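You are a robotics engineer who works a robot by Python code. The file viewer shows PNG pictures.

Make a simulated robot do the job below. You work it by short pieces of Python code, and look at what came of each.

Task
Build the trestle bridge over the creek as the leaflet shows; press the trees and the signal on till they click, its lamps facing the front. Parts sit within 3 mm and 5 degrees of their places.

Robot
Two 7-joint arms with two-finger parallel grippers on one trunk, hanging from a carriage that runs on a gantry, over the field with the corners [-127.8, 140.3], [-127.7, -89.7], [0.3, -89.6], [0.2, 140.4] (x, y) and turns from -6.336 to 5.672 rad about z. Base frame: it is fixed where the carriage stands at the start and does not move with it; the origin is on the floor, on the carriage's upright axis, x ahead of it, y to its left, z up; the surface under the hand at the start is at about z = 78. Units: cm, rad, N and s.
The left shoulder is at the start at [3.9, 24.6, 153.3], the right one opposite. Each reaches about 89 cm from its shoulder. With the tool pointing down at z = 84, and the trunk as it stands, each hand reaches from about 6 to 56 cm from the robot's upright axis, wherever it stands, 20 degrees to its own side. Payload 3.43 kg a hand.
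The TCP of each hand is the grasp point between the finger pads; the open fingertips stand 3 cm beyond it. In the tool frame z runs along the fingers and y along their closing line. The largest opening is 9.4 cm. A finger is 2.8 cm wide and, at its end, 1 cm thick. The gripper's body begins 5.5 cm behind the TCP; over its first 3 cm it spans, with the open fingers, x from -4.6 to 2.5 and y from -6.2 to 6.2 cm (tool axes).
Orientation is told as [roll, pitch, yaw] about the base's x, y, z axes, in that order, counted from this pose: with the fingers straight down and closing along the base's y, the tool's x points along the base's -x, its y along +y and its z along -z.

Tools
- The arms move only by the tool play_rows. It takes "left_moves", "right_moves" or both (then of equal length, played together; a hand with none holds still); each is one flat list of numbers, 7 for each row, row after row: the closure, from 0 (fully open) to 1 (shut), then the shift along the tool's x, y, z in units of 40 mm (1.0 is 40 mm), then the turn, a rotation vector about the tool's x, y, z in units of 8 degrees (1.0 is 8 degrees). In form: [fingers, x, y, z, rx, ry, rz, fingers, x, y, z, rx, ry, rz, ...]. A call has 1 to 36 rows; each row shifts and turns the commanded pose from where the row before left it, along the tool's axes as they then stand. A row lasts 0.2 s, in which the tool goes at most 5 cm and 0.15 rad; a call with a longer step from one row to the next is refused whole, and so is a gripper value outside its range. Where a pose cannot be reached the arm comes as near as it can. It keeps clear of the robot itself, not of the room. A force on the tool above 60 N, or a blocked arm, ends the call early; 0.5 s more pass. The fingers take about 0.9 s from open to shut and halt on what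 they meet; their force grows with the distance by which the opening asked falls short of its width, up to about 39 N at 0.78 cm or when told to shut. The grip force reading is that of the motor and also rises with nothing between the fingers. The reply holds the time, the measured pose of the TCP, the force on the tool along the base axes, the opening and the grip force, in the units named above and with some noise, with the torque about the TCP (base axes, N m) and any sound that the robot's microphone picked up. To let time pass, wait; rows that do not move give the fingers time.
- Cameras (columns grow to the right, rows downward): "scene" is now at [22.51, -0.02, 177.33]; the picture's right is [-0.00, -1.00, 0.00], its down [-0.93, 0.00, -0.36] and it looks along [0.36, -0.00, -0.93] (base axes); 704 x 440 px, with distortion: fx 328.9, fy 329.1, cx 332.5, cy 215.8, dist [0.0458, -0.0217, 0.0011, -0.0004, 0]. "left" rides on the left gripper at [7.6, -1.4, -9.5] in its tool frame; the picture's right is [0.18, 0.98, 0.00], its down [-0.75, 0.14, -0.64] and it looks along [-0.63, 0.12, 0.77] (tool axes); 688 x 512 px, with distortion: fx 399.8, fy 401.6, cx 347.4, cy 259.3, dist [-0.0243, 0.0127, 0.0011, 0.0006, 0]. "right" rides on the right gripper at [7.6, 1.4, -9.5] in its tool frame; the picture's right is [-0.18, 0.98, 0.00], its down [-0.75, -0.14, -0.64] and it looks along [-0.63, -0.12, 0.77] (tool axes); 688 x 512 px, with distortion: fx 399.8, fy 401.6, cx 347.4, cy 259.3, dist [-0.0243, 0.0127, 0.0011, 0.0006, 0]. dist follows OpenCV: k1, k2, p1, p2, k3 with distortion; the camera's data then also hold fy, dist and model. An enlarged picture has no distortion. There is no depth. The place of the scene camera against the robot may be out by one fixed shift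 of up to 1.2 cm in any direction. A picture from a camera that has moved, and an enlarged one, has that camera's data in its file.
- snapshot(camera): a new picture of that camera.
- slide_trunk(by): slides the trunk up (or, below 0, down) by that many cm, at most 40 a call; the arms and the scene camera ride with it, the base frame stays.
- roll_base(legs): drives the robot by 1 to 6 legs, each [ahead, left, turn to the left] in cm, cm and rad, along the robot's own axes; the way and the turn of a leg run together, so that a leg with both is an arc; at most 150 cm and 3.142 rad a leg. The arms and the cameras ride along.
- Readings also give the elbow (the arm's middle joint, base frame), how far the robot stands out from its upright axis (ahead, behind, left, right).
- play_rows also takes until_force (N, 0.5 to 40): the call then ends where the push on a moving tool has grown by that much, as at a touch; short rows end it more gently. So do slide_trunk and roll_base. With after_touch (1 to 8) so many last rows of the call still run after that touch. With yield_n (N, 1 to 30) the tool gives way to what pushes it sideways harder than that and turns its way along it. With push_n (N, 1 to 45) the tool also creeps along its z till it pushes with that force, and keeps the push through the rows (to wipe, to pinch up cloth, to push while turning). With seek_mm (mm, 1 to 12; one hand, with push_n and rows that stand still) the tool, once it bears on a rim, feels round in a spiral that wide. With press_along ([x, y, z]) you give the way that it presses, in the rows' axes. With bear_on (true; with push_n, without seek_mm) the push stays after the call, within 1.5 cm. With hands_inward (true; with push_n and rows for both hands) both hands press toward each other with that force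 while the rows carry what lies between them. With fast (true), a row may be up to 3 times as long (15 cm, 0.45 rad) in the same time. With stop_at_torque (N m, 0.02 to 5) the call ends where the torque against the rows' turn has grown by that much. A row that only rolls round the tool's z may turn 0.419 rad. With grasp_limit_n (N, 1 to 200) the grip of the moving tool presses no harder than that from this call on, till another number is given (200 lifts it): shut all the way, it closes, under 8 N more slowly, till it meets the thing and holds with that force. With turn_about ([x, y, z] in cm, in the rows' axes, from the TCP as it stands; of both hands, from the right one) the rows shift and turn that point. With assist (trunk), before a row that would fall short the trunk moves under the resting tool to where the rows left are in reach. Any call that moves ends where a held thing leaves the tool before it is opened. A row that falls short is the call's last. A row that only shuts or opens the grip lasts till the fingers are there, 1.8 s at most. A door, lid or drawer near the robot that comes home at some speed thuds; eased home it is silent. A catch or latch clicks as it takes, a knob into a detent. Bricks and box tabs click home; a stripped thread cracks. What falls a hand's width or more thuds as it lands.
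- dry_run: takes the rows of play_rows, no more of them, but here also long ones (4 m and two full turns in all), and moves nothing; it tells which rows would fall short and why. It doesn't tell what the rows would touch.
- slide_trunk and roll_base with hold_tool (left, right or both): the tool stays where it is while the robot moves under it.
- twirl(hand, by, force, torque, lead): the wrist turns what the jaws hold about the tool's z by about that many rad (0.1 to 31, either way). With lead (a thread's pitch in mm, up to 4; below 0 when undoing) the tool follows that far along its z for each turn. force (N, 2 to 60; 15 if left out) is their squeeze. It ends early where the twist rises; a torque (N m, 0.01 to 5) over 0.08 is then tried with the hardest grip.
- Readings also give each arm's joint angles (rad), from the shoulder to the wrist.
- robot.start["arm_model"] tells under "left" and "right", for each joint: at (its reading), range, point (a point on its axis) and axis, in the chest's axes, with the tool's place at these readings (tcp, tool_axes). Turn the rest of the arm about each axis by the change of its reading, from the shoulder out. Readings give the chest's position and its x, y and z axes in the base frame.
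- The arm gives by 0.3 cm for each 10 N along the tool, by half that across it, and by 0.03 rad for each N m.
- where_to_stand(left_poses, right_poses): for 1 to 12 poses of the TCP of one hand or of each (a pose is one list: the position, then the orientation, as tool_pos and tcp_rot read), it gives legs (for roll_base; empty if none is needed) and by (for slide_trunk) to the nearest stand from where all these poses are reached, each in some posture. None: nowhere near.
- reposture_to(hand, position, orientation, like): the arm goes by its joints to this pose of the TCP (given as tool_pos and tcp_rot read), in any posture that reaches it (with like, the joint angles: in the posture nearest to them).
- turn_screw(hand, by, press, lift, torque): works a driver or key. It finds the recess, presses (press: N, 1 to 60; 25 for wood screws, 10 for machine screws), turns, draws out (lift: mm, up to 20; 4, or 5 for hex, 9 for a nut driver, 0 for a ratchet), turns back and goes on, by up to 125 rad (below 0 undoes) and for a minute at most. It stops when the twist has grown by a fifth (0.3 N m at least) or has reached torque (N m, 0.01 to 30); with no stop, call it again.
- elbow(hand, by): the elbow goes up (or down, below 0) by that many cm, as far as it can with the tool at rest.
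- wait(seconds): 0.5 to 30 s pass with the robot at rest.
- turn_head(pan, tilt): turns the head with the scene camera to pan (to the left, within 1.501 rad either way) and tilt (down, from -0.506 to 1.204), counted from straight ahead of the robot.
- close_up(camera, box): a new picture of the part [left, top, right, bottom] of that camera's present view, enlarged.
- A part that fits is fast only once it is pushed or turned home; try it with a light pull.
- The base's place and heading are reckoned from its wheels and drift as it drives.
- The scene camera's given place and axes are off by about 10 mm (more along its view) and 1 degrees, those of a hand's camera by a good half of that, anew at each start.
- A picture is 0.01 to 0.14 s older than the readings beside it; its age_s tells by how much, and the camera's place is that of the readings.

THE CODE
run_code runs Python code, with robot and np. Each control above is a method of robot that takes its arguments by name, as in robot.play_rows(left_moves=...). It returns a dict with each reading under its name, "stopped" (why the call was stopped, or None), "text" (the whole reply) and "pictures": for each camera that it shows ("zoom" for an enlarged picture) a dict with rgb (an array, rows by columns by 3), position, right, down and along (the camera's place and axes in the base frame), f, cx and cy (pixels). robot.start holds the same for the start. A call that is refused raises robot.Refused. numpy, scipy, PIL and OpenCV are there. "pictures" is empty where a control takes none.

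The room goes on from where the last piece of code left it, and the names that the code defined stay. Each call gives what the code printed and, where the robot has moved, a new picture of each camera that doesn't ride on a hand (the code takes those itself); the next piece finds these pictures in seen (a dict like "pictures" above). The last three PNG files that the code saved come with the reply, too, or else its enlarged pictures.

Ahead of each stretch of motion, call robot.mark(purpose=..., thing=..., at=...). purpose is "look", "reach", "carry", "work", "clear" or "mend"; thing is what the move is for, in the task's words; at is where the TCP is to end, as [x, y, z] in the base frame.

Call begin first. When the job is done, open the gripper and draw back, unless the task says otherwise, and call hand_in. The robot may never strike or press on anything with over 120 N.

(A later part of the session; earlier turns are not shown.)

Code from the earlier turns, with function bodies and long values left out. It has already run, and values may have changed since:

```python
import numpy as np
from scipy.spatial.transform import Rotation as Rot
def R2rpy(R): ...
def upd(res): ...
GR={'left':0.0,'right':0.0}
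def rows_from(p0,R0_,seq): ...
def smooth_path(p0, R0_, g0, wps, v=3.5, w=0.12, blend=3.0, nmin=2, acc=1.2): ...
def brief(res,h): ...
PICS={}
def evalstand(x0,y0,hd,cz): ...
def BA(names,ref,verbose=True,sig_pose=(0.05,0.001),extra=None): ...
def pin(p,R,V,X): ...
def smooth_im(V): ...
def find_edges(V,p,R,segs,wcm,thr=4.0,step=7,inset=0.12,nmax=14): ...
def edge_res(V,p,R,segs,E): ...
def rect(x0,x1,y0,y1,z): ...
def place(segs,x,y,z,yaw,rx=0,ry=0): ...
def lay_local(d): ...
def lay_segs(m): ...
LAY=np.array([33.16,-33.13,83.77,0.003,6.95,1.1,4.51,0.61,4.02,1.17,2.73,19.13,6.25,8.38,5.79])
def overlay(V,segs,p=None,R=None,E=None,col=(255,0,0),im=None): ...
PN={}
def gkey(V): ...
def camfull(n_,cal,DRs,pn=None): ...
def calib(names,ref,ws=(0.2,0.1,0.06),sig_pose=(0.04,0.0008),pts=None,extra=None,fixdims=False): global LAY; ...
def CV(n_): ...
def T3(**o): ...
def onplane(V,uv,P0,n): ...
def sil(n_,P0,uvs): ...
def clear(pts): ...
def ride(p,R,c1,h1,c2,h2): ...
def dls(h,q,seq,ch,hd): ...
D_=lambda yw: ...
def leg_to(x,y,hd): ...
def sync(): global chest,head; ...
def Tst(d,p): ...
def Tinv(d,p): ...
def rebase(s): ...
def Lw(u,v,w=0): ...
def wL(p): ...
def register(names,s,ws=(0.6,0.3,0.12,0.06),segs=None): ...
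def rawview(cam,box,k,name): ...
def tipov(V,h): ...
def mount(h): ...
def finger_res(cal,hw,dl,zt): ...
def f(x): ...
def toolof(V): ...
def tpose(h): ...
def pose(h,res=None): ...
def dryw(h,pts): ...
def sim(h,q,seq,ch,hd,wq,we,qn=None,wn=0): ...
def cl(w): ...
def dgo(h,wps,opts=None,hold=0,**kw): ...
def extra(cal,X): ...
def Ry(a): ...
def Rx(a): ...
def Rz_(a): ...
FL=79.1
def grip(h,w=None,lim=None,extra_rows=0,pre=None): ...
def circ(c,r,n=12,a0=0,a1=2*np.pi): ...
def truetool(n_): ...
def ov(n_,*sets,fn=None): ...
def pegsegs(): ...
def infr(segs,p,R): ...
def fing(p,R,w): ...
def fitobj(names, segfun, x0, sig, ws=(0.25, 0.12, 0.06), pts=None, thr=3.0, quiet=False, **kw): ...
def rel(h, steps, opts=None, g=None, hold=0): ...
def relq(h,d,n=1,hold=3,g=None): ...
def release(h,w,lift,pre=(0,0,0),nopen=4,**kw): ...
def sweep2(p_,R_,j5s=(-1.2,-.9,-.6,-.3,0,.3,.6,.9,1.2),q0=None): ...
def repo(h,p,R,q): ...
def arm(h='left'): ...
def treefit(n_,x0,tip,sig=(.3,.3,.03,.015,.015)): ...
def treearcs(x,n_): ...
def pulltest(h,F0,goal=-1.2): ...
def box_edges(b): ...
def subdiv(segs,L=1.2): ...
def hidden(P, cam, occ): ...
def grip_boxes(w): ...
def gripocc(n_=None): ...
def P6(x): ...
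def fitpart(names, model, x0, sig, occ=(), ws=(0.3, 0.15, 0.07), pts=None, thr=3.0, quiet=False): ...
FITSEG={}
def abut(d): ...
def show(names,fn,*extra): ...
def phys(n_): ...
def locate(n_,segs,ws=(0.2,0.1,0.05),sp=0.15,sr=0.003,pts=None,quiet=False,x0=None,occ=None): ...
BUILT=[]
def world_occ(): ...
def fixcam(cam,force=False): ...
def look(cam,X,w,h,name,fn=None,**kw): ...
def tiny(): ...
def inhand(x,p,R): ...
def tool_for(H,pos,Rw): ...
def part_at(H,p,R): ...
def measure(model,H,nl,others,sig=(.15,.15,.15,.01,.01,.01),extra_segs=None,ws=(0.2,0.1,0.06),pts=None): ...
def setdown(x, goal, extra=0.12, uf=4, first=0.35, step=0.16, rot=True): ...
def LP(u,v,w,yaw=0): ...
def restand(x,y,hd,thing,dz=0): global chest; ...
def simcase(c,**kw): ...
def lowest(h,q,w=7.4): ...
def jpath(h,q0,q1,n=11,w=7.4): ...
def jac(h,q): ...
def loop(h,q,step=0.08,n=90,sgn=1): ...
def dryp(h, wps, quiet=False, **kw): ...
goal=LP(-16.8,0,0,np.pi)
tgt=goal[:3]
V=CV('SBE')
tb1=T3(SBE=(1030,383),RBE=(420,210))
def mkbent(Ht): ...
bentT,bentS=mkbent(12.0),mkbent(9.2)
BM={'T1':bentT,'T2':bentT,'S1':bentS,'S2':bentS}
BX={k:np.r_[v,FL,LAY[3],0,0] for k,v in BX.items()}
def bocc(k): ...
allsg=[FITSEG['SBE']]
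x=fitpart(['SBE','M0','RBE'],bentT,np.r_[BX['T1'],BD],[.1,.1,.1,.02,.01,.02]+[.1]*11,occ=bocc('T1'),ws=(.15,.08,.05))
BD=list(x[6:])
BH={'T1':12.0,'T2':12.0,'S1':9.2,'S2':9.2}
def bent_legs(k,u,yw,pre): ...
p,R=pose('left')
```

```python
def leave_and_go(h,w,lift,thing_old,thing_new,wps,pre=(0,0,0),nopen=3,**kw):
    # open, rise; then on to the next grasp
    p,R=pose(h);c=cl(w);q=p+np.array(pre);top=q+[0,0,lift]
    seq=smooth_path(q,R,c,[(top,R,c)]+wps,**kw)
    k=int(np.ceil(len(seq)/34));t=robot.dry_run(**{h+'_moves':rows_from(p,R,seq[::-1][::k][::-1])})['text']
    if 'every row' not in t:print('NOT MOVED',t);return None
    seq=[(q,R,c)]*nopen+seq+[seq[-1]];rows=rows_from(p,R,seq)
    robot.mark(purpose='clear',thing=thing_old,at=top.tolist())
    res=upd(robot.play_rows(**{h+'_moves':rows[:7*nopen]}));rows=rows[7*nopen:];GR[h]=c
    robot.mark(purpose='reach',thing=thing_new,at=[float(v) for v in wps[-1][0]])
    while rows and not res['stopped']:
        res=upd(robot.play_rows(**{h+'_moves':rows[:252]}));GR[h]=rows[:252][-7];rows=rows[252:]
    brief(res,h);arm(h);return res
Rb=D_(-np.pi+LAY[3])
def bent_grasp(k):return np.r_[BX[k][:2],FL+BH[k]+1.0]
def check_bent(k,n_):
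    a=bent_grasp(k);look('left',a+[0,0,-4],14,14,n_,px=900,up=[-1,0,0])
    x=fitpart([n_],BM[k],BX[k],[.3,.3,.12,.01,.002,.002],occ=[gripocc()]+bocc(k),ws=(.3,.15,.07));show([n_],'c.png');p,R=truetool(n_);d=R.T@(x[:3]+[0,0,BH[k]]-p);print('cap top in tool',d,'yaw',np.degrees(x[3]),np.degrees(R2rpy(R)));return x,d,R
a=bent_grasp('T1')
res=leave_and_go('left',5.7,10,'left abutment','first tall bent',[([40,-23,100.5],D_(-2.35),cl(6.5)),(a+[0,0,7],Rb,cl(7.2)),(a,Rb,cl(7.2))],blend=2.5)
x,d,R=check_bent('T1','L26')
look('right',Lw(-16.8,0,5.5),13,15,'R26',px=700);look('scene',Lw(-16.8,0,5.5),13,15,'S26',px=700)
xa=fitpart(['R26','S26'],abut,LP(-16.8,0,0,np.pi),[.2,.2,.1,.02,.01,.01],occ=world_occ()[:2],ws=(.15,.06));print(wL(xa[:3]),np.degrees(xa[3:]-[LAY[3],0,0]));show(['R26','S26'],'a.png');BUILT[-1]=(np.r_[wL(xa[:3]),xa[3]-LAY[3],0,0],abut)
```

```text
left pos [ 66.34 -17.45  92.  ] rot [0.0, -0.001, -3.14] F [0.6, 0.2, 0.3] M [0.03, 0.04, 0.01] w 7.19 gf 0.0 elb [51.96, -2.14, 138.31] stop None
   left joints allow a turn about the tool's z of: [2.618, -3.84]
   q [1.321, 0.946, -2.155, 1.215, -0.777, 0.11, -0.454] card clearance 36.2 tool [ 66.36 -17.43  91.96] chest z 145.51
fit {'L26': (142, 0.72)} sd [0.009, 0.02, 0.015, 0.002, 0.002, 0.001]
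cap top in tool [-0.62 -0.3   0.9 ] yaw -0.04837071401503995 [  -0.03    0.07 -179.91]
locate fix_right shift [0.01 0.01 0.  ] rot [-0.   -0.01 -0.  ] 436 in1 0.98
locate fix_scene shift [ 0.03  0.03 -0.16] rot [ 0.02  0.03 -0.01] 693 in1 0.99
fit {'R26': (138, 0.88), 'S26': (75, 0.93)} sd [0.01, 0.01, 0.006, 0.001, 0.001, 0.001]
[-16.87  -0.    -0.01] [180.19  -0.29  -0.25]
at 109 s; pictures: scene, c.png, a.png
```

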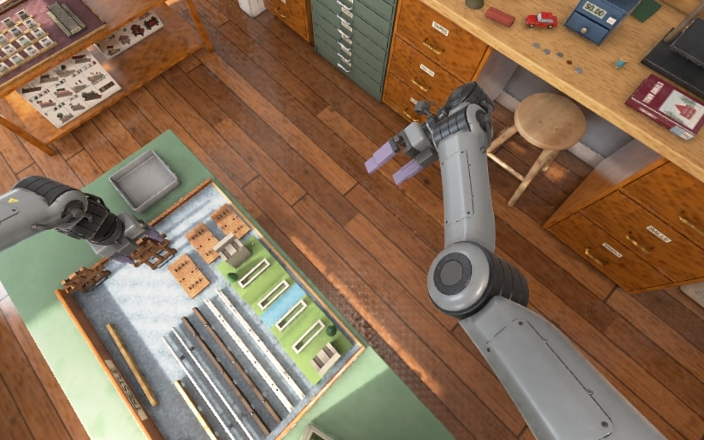

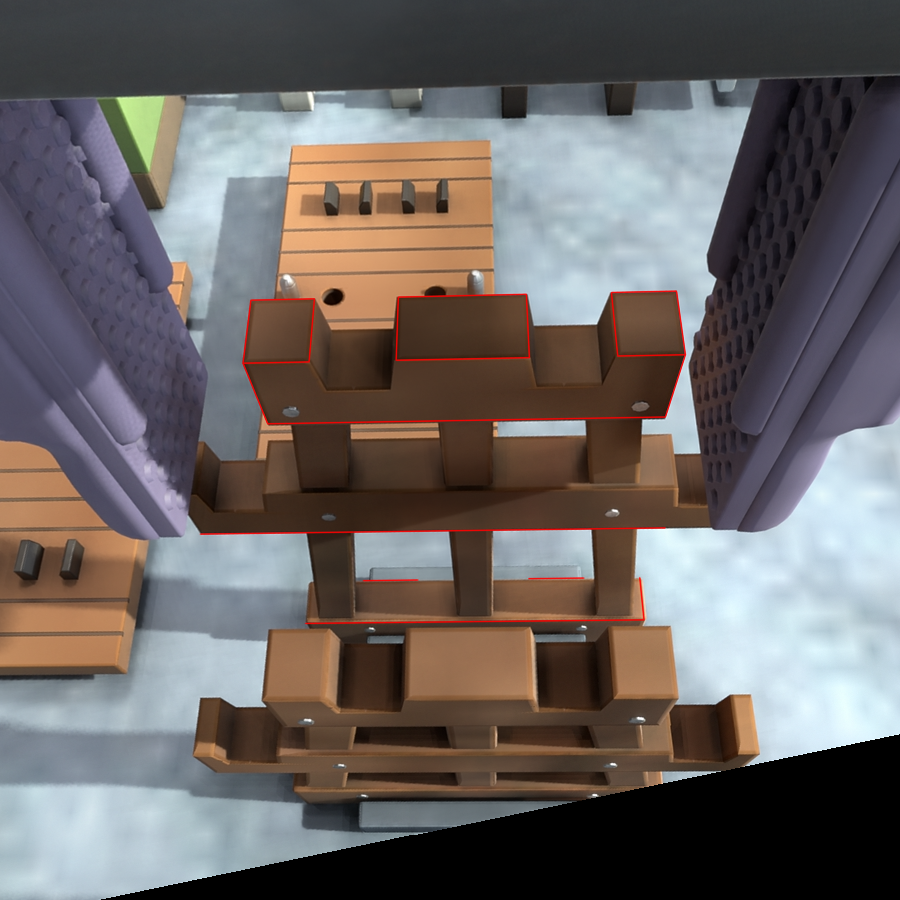

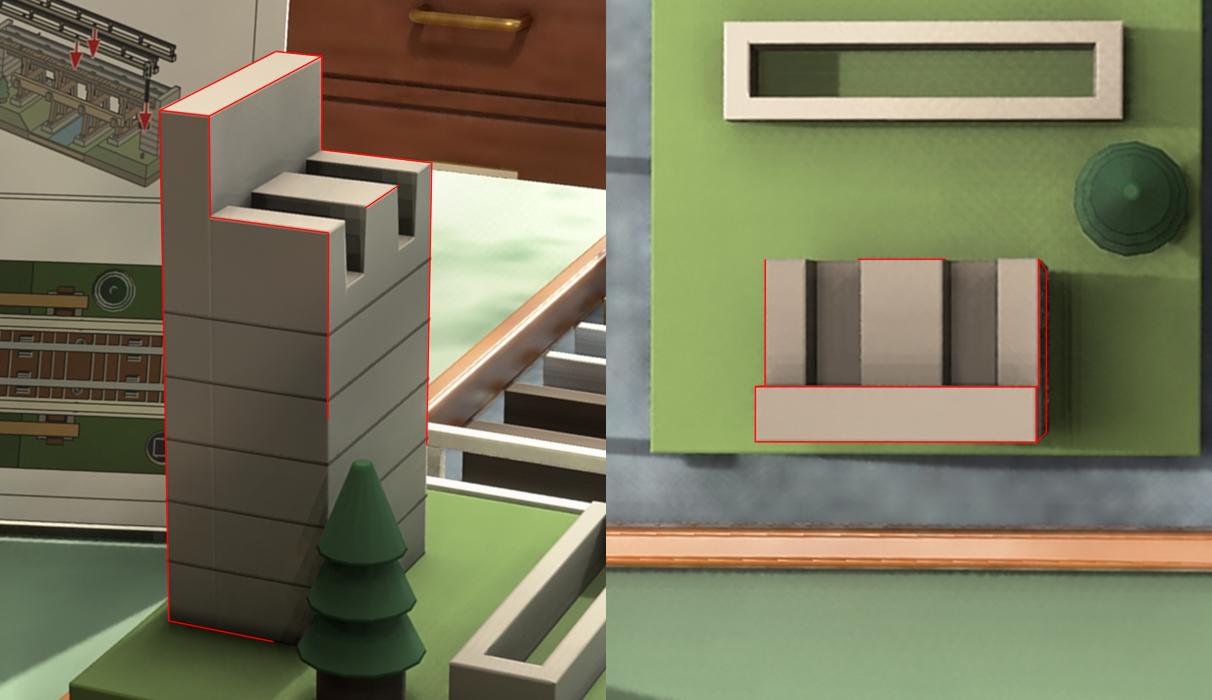

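```python
def take_bent(k,d,R,u,nm):
    res=upd(robot.play_rows(left_moves=rows_from(*pose('left'),[(pose('left')[0]+R@np.array([d[0],d[1],d[2]-1.0]),pose('left')[1],GR['left'])])+[GR['left'],0,0,0,0,0,0]+[1,0,0,0,0,0,0]*2,grasp_limit_n=20));GR['left']=1;brief(res,'left')
    a=bent_grasp(k);look('left',a+[0,0,-4],14,14,nm+'a',px=900,up=[-1,0,0])
    x=fitpart([nm+'a'],BM[k],BX[k],[.3,.3,.15,.015,.005,.005],occ=[gripocc()]+bocc(k),ws=(.3,.15,.07));p0,R0h=truetool(nm+'a');H=inhand(x,p0,R0h);print('in hand',H[0],np.degrees(x[3:]));show([nm+'a'],'c.png')
    if not 5.2<res['left_grip_width']<6.1:print('odd width');return None
    zb=-2.8 if BH[k]>10 else 0;goal=LP(u,0,zb);b,Rp=tool_for(H,*P6(goal));zc=86.6+BH[k]+1
    robot.mark(purpose='carry',thing='tall bent' if BH[k]>10 else 'short bent',at=b.tolist())
    z1=max(zc,p0[2]+(13.5 if k in BLOCKED else 0))
    wp=[(np.r_[p0[:2],z1],R0h,1),([b[0]+.35*(p0[0]-b[0]),-17,zc],Rp,1),([b[0],-21,zc],Rp,1),(np.r_[b[:2],zc],Rp,1),(b+[0,0,1.75],Rp,1)]
    res=dgo('left',wp,hold=2,blend=2.5)
    if res is None:return None
    arm();del BX[k];return H,goal
def meas_bent(k,H,goal,nm):
    look('left',goal[:3]+[0,0,5],17,17,nm+'L',px=1100,up=[-1,0,0]);look('right',goal[:3]+[0,0,6],10,17,nm+'R',px=1100)
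    x,p,R=measure(BM[k],H,nm+'L',[nm+'R']);show([nm+'L',nm+'R'],'a.png',lay_segs(LAY));return x
BLOCKED=set()
out=take_bent('T1',d,R,-3.5,'B1')
if out:H,goal=out;x=meas_bent('T1',H,goal,'B1')
```

```text
left pos [ 65.65 -17.19  91.99] rot [0.002, 0.0, -3.14] F [-1.2, 0.3, -0.3] M [-0.01, -0.03, 0.01] w 5.51 gf 18.6 elb [51.92, -1.44, 138.51] stop None
   left joints allow a turn about the tool's z of: [2.618, -3.84]
fit {'B1a': (147, 0.8)} sd [0.008, 0.011, 0.02, 0.001, 0.001, 0.001]
in hand [ 0.04 -0.03 12.97] [-0.14 -0.1   0.23]
left pos [ 29.55 -32.88  95.26] rot [0.0, 0.006, 3.134] F [0.2, 0.2, 0.6] M [0.0, 0.03, 0.02] w 5.51 gf 19.5 elb [49.54, -16.25, 134.05] stop None
   left joints allow a turn about the tool's z of: [3.84, -2.443]
   q [1.229, 0.513, -2.025, 1.976, -1.096, -0.515, 0.586] card clearance 31.6 tool [ 29.61 -32.95  95.48] chest z 145.63
locate B1L shift [ 0.07 -0.08 -0.08] rot [ 0.01 -0.14  0.05] 110 in1 0.95
fit {'B1L': (171, 0.74), 'B1R': (139, 0.87)} sd [0.003, 0.008, 0.006, 0.001, 0.001, 0.0]
  predicted [-3.56  0.02 -1.11] [-0.41  0.05 -0.09]  fitted [-3.55  0.04 -1.08] [-0.48  0.24 -0.04]
at 116 s; pictures: scene, c.png, a.png
```

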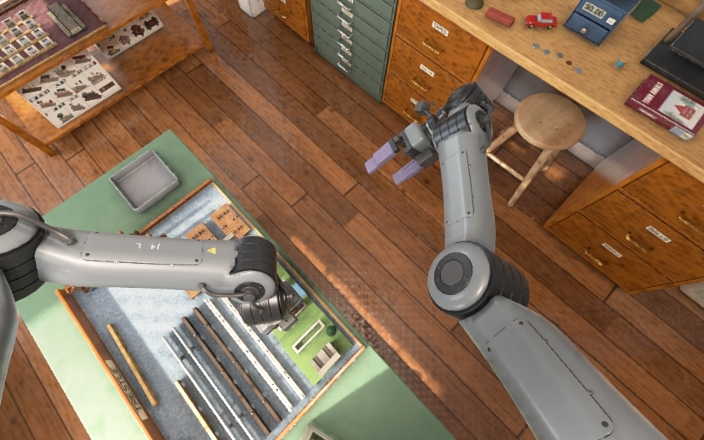

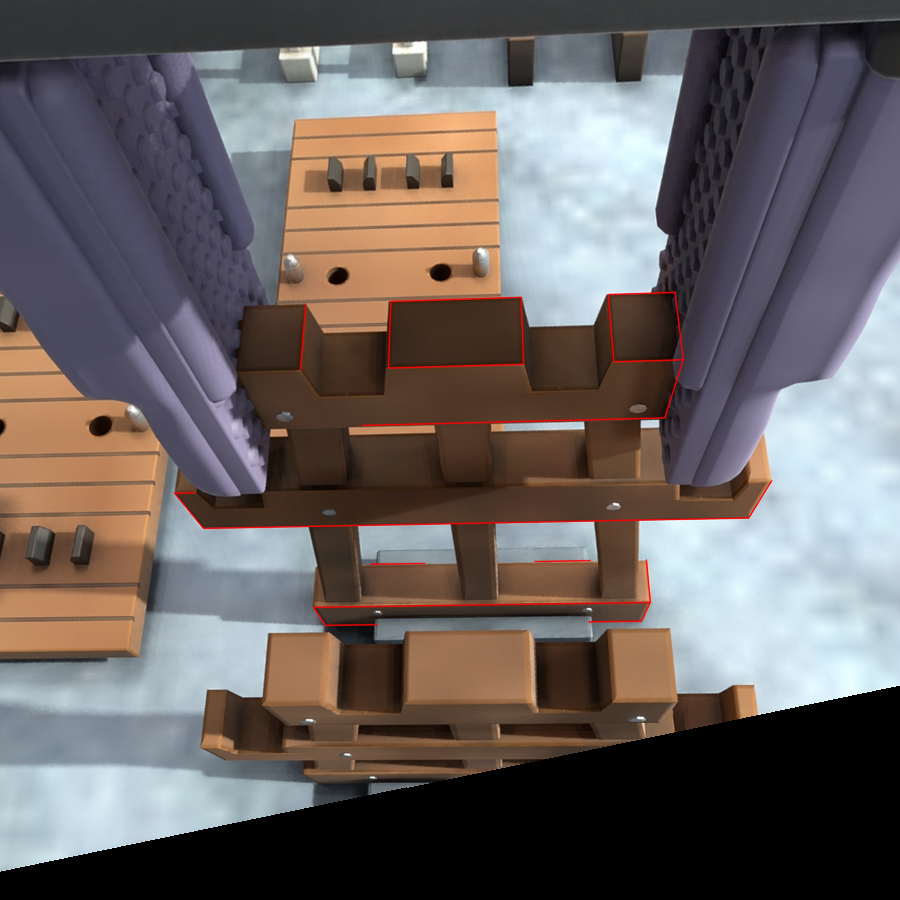

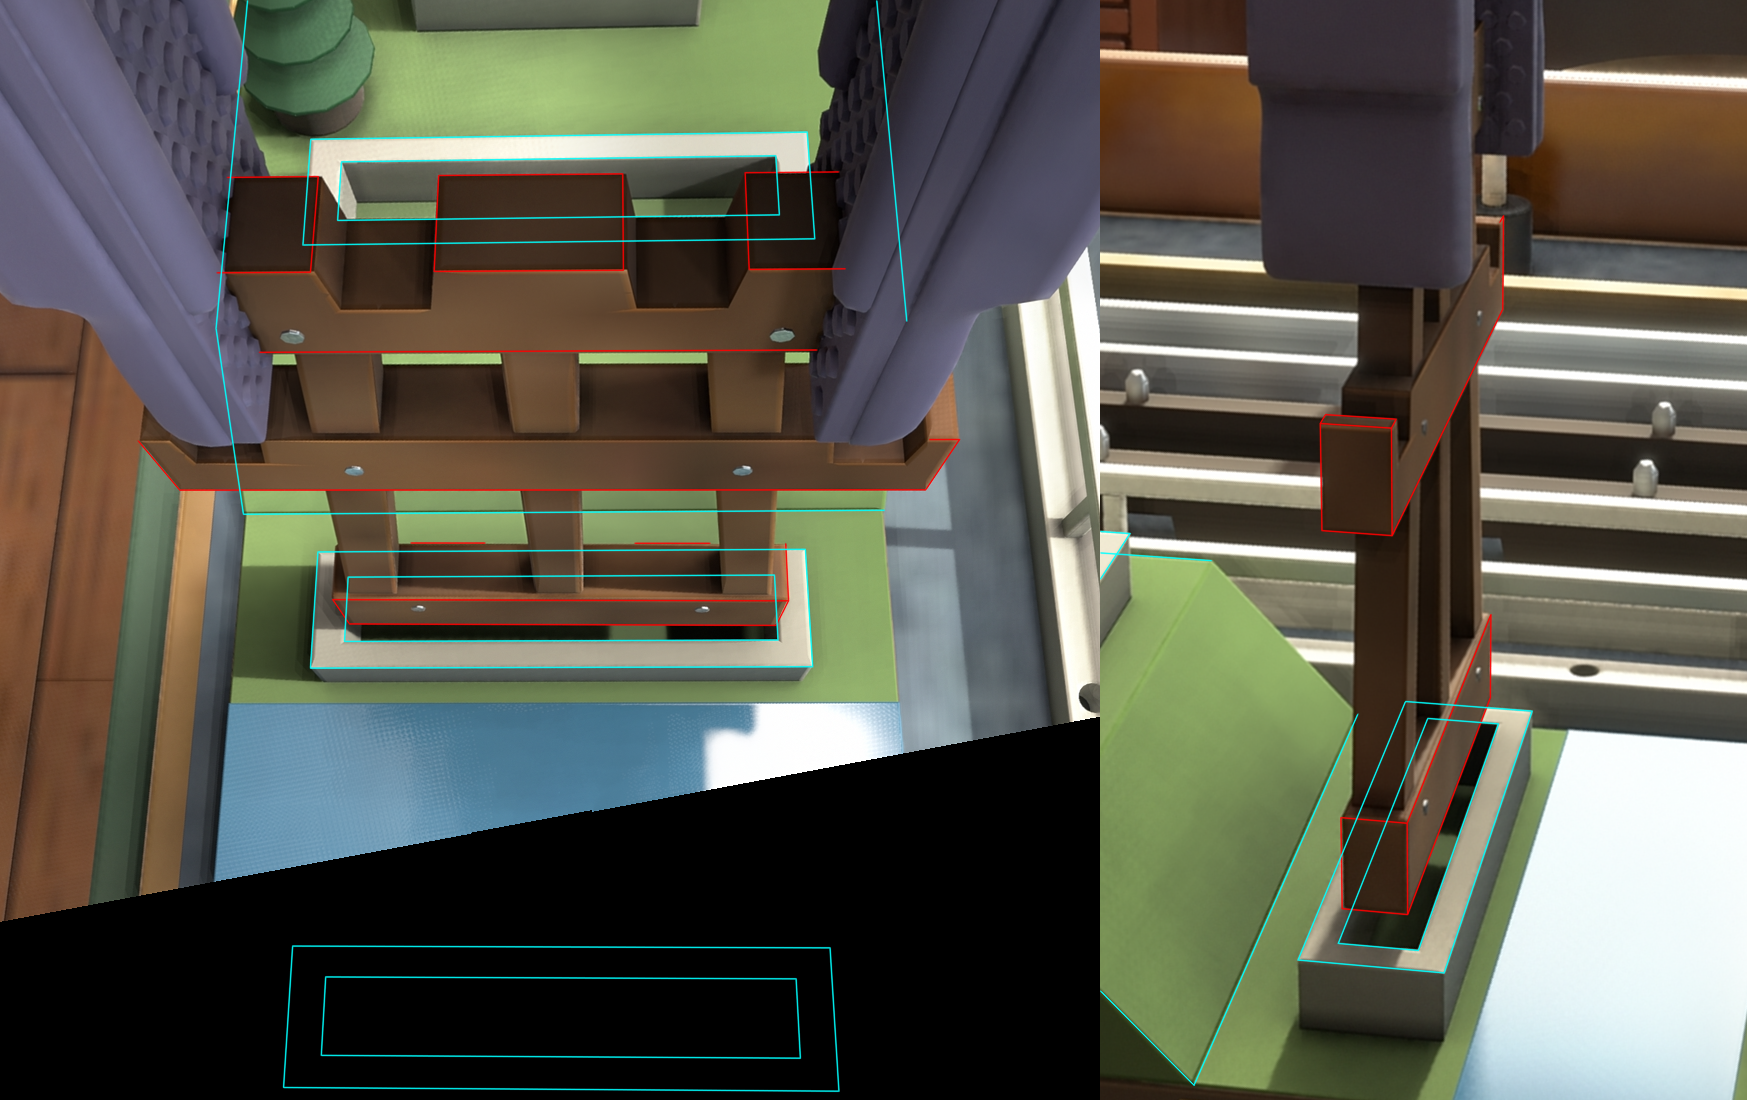

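```python
def setdown(x,goal,extra=0.12,uf=4,first=0.3,step=0.16,rot=(0,0,1),stop_above=None):
    p,R=pose('left');a,A_=P6(x);b,B_=P6(goal);w=Rot.from_matrix(B_@A_.T).as_rotvec()*np.array(rot)
    d=(b-a)-np.cross(w,a-p);dz=-d[2];print('correct',d[:2],'down',round(dz,2),'turn',np.degrees(w))
    rest=dz-first+extra
    if stop_above is not None:return rel('left',[([d[0],d[1],-(dz-stop_above)],3,w)],hold=2)
    return rel('left',[([d[0],d[1],-first],2,w),([0,0,-rest],max(2,int(np.ceil(rest/step))))],{'until_force':uf},hold=1)
res=setdown(x,goal,uf=4)
def chk(model,goal,nm,wh=(10,17),zc=6):
    look('right',goal[:3]+[0,0,zc],*wh,nm,px=900);x=fitpart([nm],model,goal,[.1,.05,.5,.005,.005,.01],occ=world_occ()+[gripocc()],ws=(.25,.1,.05));print('at',wL(x[:3]),np.degrees(x[3:]-[LAY[3],0,0]));show([nm],'a.png');return x
x=chk(bentT,goal,'B1c')
```

```text
correct [ 0.05 -0.04] down 1.72 turn [-0.    0.    0.48]
left pos [ 29.66 -32.94  93.59] rot [0.001, 0.003, -3.14] F [0.3, -0.4, 0.8] M [-0.04, 0.0, 0.0] w 5.51 gf 18.8 elb [49.42, -16.12, 133.16] stop stopped in row 13 (left hand): the force on the tool changed by as much as was asked; the commanded pose now lies on the row's line, as far along as the tool got
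   left joints allow a turn about the tool's z of: [3.665, -2.618] | stopped in row 13 (left hand): the force on the tool changed by as much as was asked; the commanded pose now lies on the row's line, as far along as the tool got
   moved [ 0.18  0.06 -1.72]
locate fix_right shift [0. 0. 0.] rot [ 0.  0. -0.] 419 in1 0.94
fit {'B1c': (83, 0.87)} sd [0.013, 0.047, 0.033, 0.001, 0.003, 0.001]
at [-3.52 -0.   -2.79] [0.08 0.01 0.1 ]
at 119 s; pictures: scene, a.png
```

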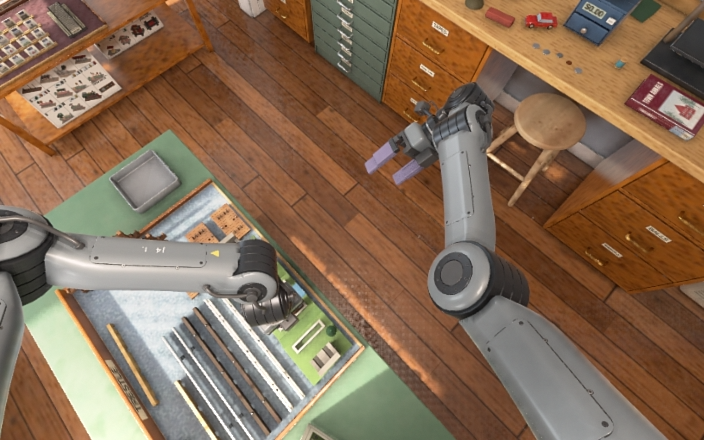

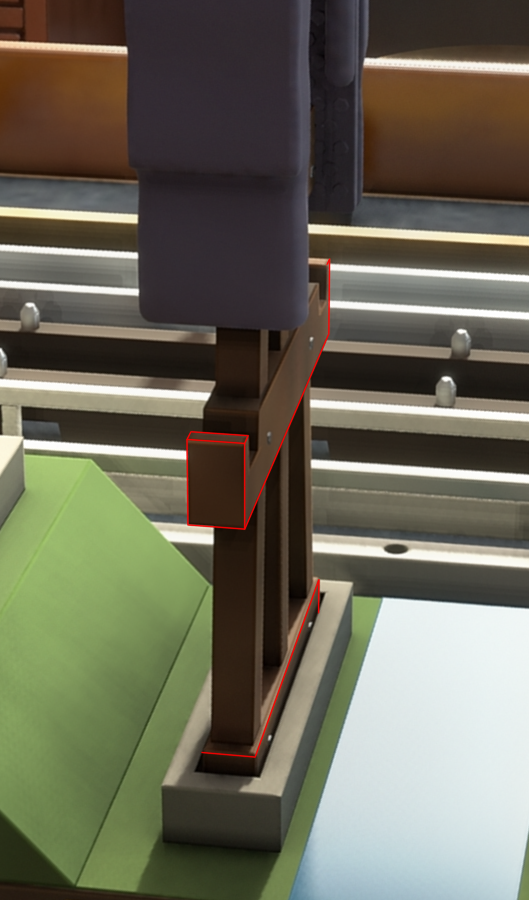

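```python
BUILT.append((np.r_[-3.5,0,-2.8,0,0,0],bentT))
a=bent_grasp('S1')
res=leave_and_go('left',7.2,5.5,'tall bent','first short bent',[([50,-21,99.5],Rb,cl(7.2)),(a+[0,0,8],Rb,cl(7.2)),(a,Rb,cl(7.2))],blend=2.5)
x,d,R=check_bent('S1','L27')
if res and np.abs(d[:2]).max()<.8 and abs(d[2]-1)<.5:
    out=take_bent('S1',d,R,-10.5,'B2')
    if out:H,goal=out;x=meas_bent('S1',H,goal,'B2')
```

```text
left pos [ 69.26 -17.47  89.  ] rot [0.0, 0.0, -3.14] F [-0.3, -0.6, 0.3] M [-0.01, -0.01, 0.0] w 7.22 gf 0.0 elb [51.48, -5.41, 135.22] stop None
   left joints allow a turn about the tool's z of: [2.618, -6.283]
   q [1.187, 0.838, -2.065, 0.941, -0.773, 0.202, -0.557] card clearance 36.2 tool [ 69.25 -17.45  89.09] chest z 145.59
fit {'L27': (128, 0.67)} sd [0.01, 0.013, 0.015, 0.002, 0.002, 0.001]
cap top in tool [ 0.04 -0.29  0.83] yaw -0.07907879424434495 [  -0.01   -0.02 -179.82]
left pos [ 69.4  -17.14  89.28] rot [0.0, 0.001, -3.14] F [0.2, -0.1, -0.1] M [-0.03, 0.0, -0.02] w 5.5 gf 20.0 elb [51.25, -5.07, 135.26] stop None
   left joints allow a turn about the tool's z of: [2.618, -6.283]
fit {'B2a': (105, 0.69)} sd [0.015, 0.019, 0.029, 0.003, 0.002, 0.002]
in hand [-0.13 -0.   10.23] [-0.17  0.13  0.21]
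left pos [ 22.66 -32.93  95.42] rot [0.0, 0.001, -3.14] F [0.5, 0.0, -0.7] M [0.0, 0.01, 0.03] w 5.5 gf 18.9 elb [46.76, -19.63, 130.51] stop None
   left joints allow a turn about the tool's z of: [4.014, -2.269]
   q [1.129, 0.375, -1.972, 2.009, -1.223, -0.609, 0.798] card clearance 27.8 tool [ 22.68 -33.07  95.48] chest z 145.64
locate B2L shift [0.09 0.05 0.06] rot [-0.06 -0.15  0.01] 98 in1 0.86
fit {'B2L': (145, 0.58), 'B2R': (148, 0.51)} sd [0.004, 0.008, 0.006, 0.001, 0.001, 0.001]
  predicted [-10.69  -0.04   1.77] [-0.04  0.07  0.04]  fitted [-10.68  -0.01   1.79] [ 0.07 -0.03  0.17]
at 132 s; pictures: scene, c.png, a.png
```

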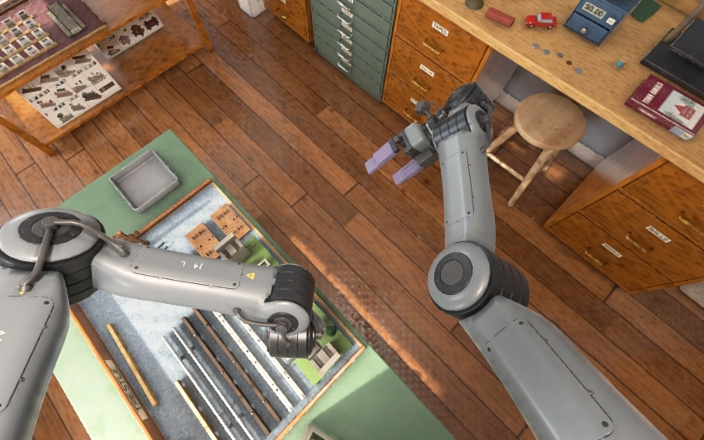

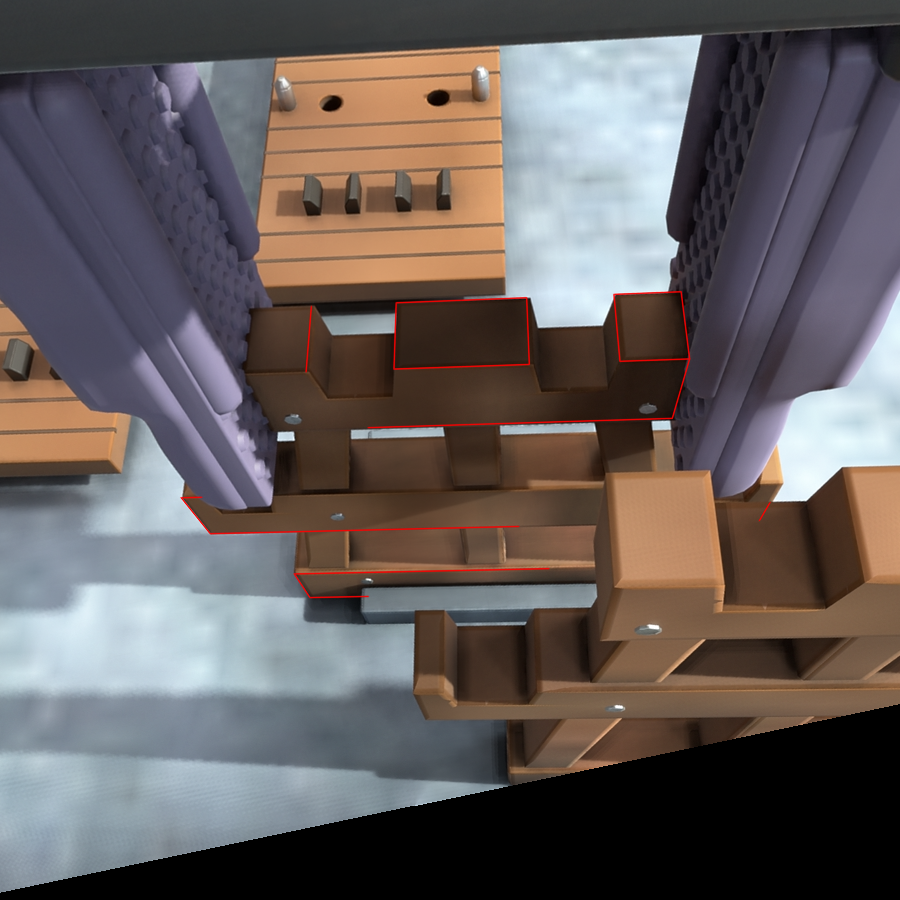

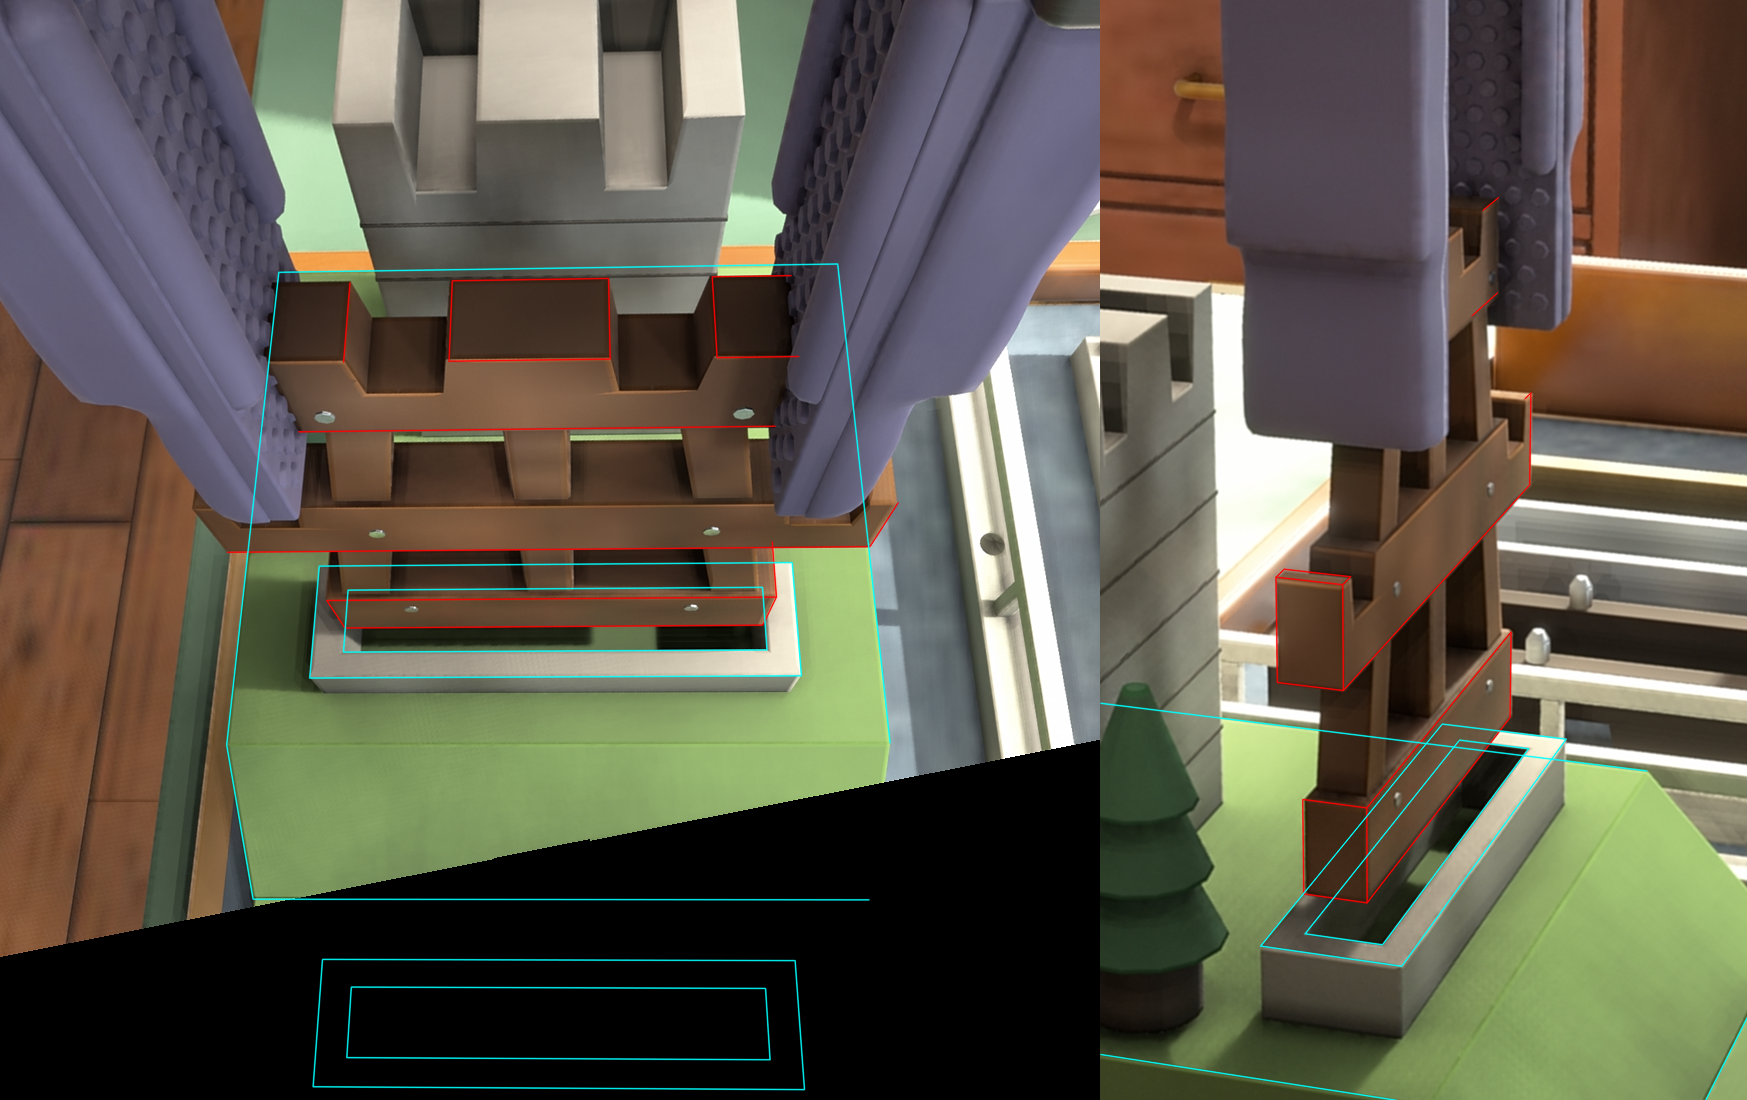

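```python
res=setdown(x,goal,uf=4);x=chk(bentS,goal,'B2c',(10,14),5)
```

```text
correct [0.18 0.01] down 1.79 turn [ 0.   -0.   -0.07]
left pos [ 22.8  -32.89  93.7 ] rot [0.001, -0.003, -3.139] F [-1.8, -1.2, 2.0] M [0.0, 0.17, 0.0] w 5.5 gf 18.6 elb [46.69, -19.2, 129.36] stop None
   left joints allow a turn about the tool's z of: [4.014, -2.443]
   moved [ 0.27  0.13 -1.74]
locate fix_right shift [-0.01 -0.01  0.01] rot [-0.01  0.01  0.01] 387 in1 0.91
fit {'B2c': (100, 0.83)} sd [0.017, 0.048, 0.023, 0.001, 0.002, 0.002]
at [-10.52   0.     0.01] [ 0.13 -0.07  0.86]
at 135 s; pictures: scene, a.png
```

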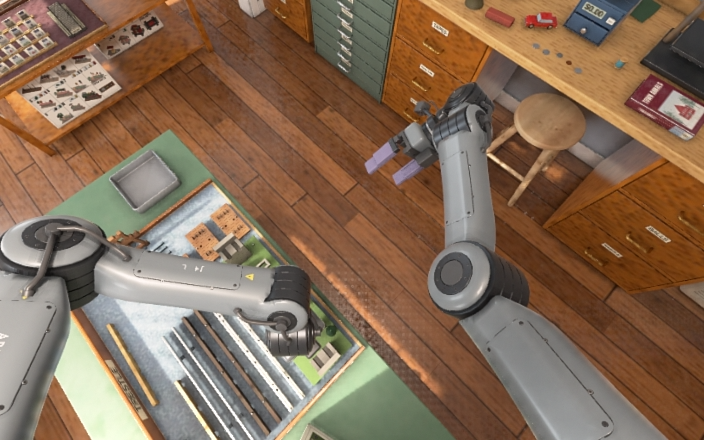

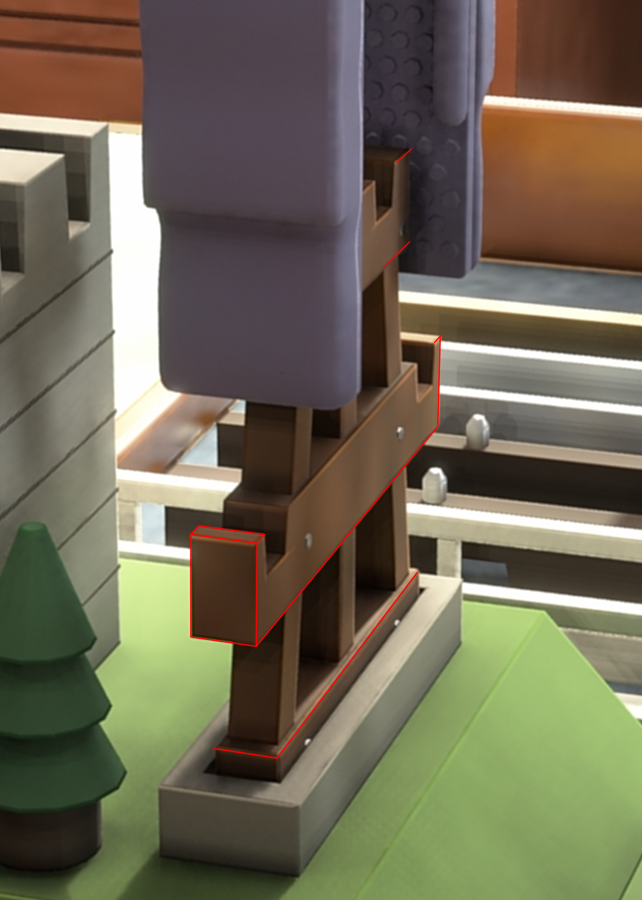

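```python
BUILT.append((np.r_[-10.5,0,0,0,0,0],bentS))
a=bent_grasp('T2')
res=leave_and_go('left',7.2,5.5,'short bent','second tall bent',[([45,-21,99.5],Rb,cl(7.2)),(a+[0,0.15,6.5],Rb,cl(7.2)),(a+[0,.15,0],Rb,cl(7.2))],pre=[-.06,0,0],blend=2.5)
x,d,R=check_bent('T2','L28')
if res and np.abs(d[:2]).max()<.8 and abs(d[2]-1)<.5:
    out=take_bent('T2',d,R,3.5,'B3')
    if out:H,goal=out;x=meas_bent('T2',H,goal,'B3')
```

```text
left pos [ 73.4  -13.22  92.18] rot [0.001, 0.001, 3.135] F [-0.3, 0.7, -0.4] M [-0.01, -0.04, -0.01] w 7.21 gf 0.0 elb [51.33, -4.27, 135.84] stop None
   left joints allow a turn about the tool's z of: [2.618, -6.283]
   q [1.208, 0.867, -2.059, 0.805, -0.82, 0.309, -0.702] card clearance 36.2 tool [ 73.65 -13.36  92.27] chest z 145.85
fit {'L28': (162, 0.75)} sd [0.008, 0.012, 0.016, 0.001, 0.001, 0.001]
cap top in tool [-0.44 -0.3   1.02] yaw -0.17611718908404891 [  0.04   0.09 179.52]
left pos [ 73.08 -13.01  92.13] rot [0.001, 0.003, 3.135] F [0.0, 0.2, 0.6] M [0.01, 0.0, -0.01] w 5.52 gf 18.4 elb [51.31, -3.75, 136.21] stop None
   left joints allow a turn about the tool's z of: [2.618, -6.283]
fit {'B3a': (146, 0.83)} sd [0.008, 0.012, 0.025, 0.001, 0.001, 0.001]
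in hand [-0.05 -0.03 12.99] [-0.28 -0.09  0.26]
left pos [ 36.83 -33.02  95.48] rot [0.0, 0.007, 3.133] F [-0.7, 0.2, -1.1] M [-0.01, -0.03, 0.0] w 5.52 gf 17.7 elb [51.28, -12.41, 135.65] stop None
   left joints allow a turn about the tool's z of: [3.491, -2.793]
   q [1.264, 0.642, -1.997, 1.888, -1.051, -0.422, 0.367] card clearance 36.2 tool [ 36.88 -33.04  95.48] chest z 145.79
locate B3L shift [ 0.1  -0.16  0.15] rot [-0.08  0.04 -0.02] 111 in1 0.93
fit {'B3L': (162, 0.75), 'B3R': (129, 0.5)} sd [0.003, 0.007, 0.007, 0.001, 0.001, 0.0]
  predicted [ 3.64 -0.16 -0.88] [-0.17 -0.2  -0.03]  fitted [ 3.63 -0.15 -0.94] [-0.27 -0.   -0.16]
at 148 s; pictures: scene, c.png, a.png
```

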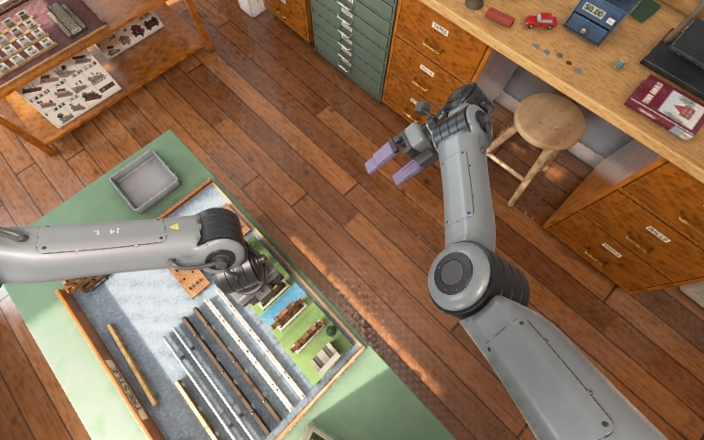

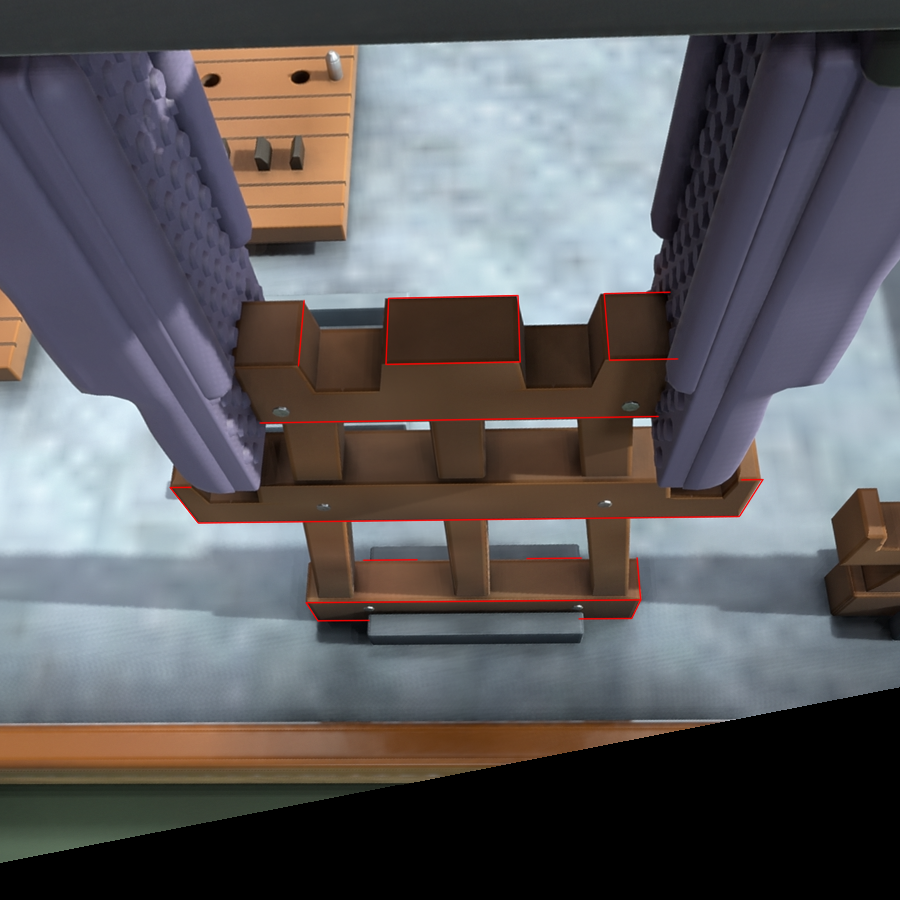

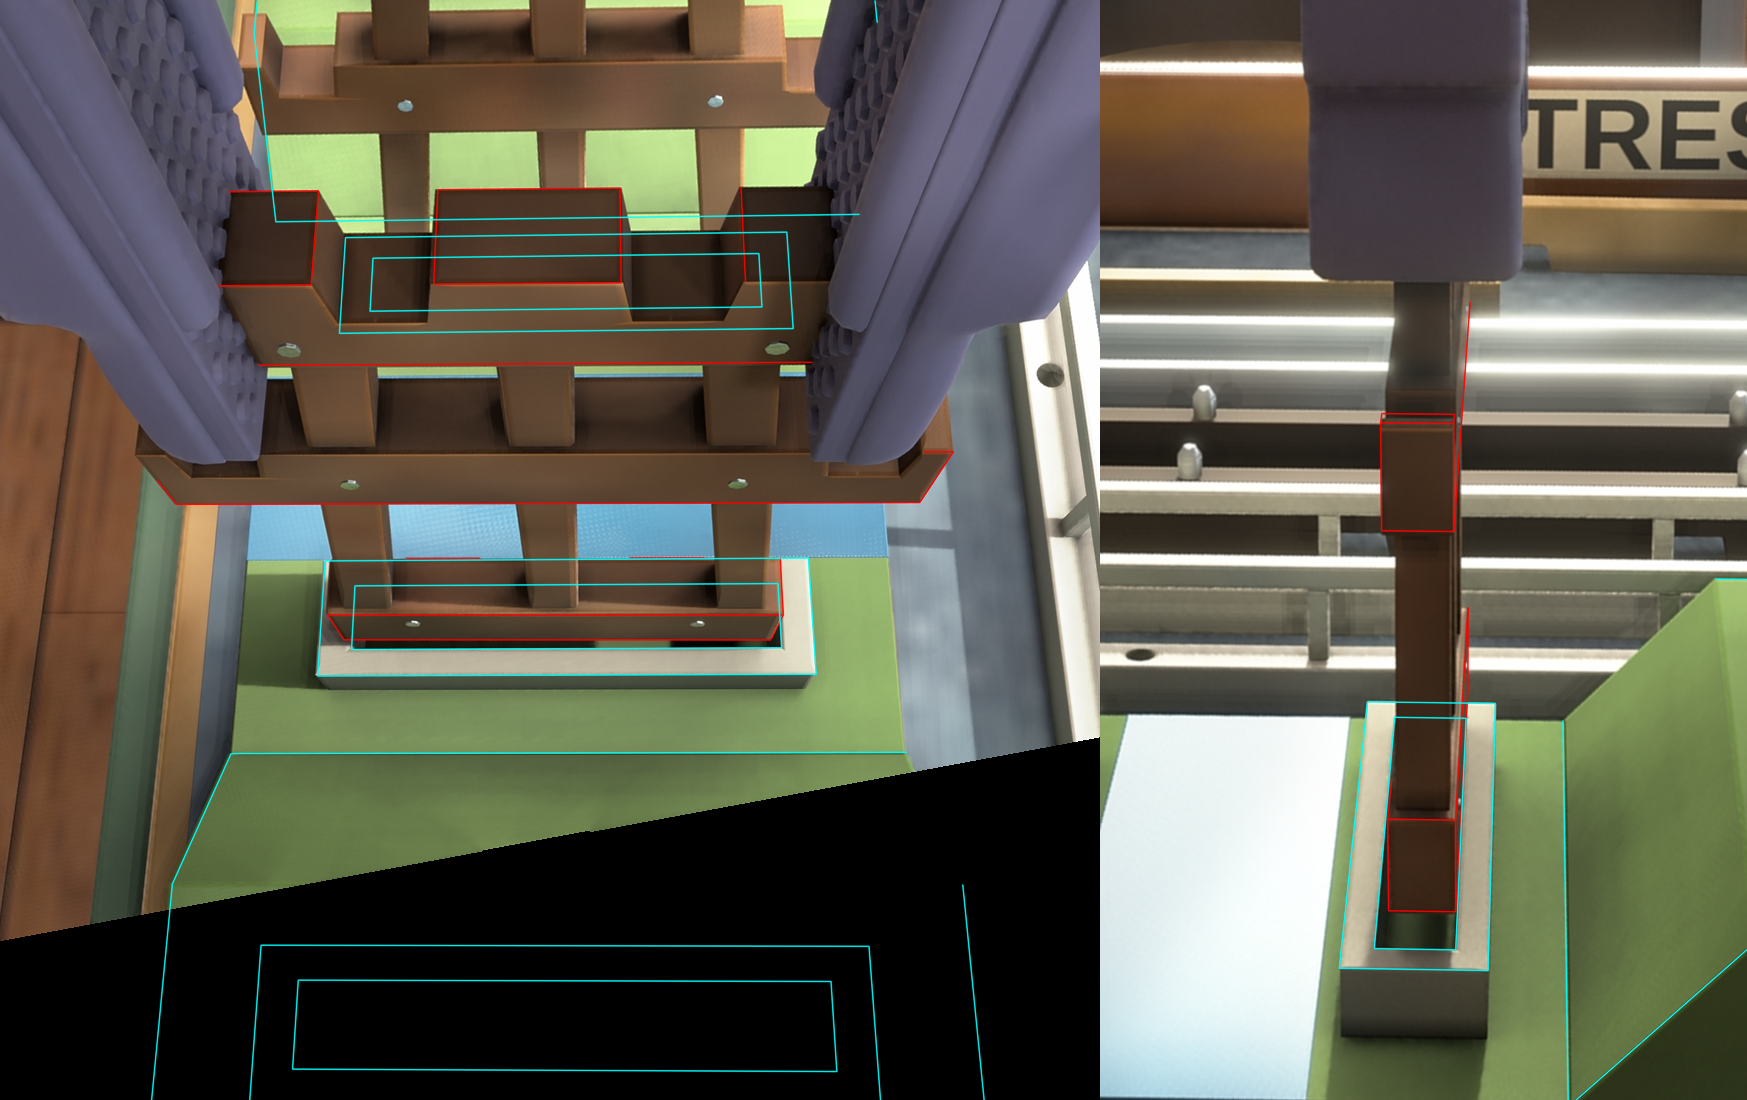

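```python
res=setdown(x,goal,uf=4);x=chk(bentT,goal,'B3c')
```

```text
correct [-0.13  0.15] down 1.86 turn [0.   0.   0.27]
left pos [ 36.63 -32.77  94.89] rot [-0.001, 0.005, -3.14] F [0.4, 0.4, 0.5] M [0.01, 0.04, -0.02] w 5.52 gf 18.1 elb [51.16, -12.13, 135.46] stop stopped in row 6 (left hand): the force on the tool changed by as much as was asked; the commanded pose now lies on the row's line, as far along as the tool got
   left joints allow a turn about the tool's z of: [3.491, -2.793] | stopped in row 6 (left hand): the force on the tool changed by as much as was asked; the commanded pose now lies on the row's line, as far along as the tool got
   moved [-0.24  0.21 -0.6 ]
locate fix_right shift [0.01 0.01 0.  ] rot [-0.   -0.01 -0.01] 362 in1 0.91
fit {'B3c': (75, 0.51)} sd [0.009, 0.048, 0.04, 0.002, 0.004, 0.002]
at [ 3.6  -0.01 -3.03] [ 0.69  0.01 -1.  ]
at 149 s; pictures: scene, a.png
```

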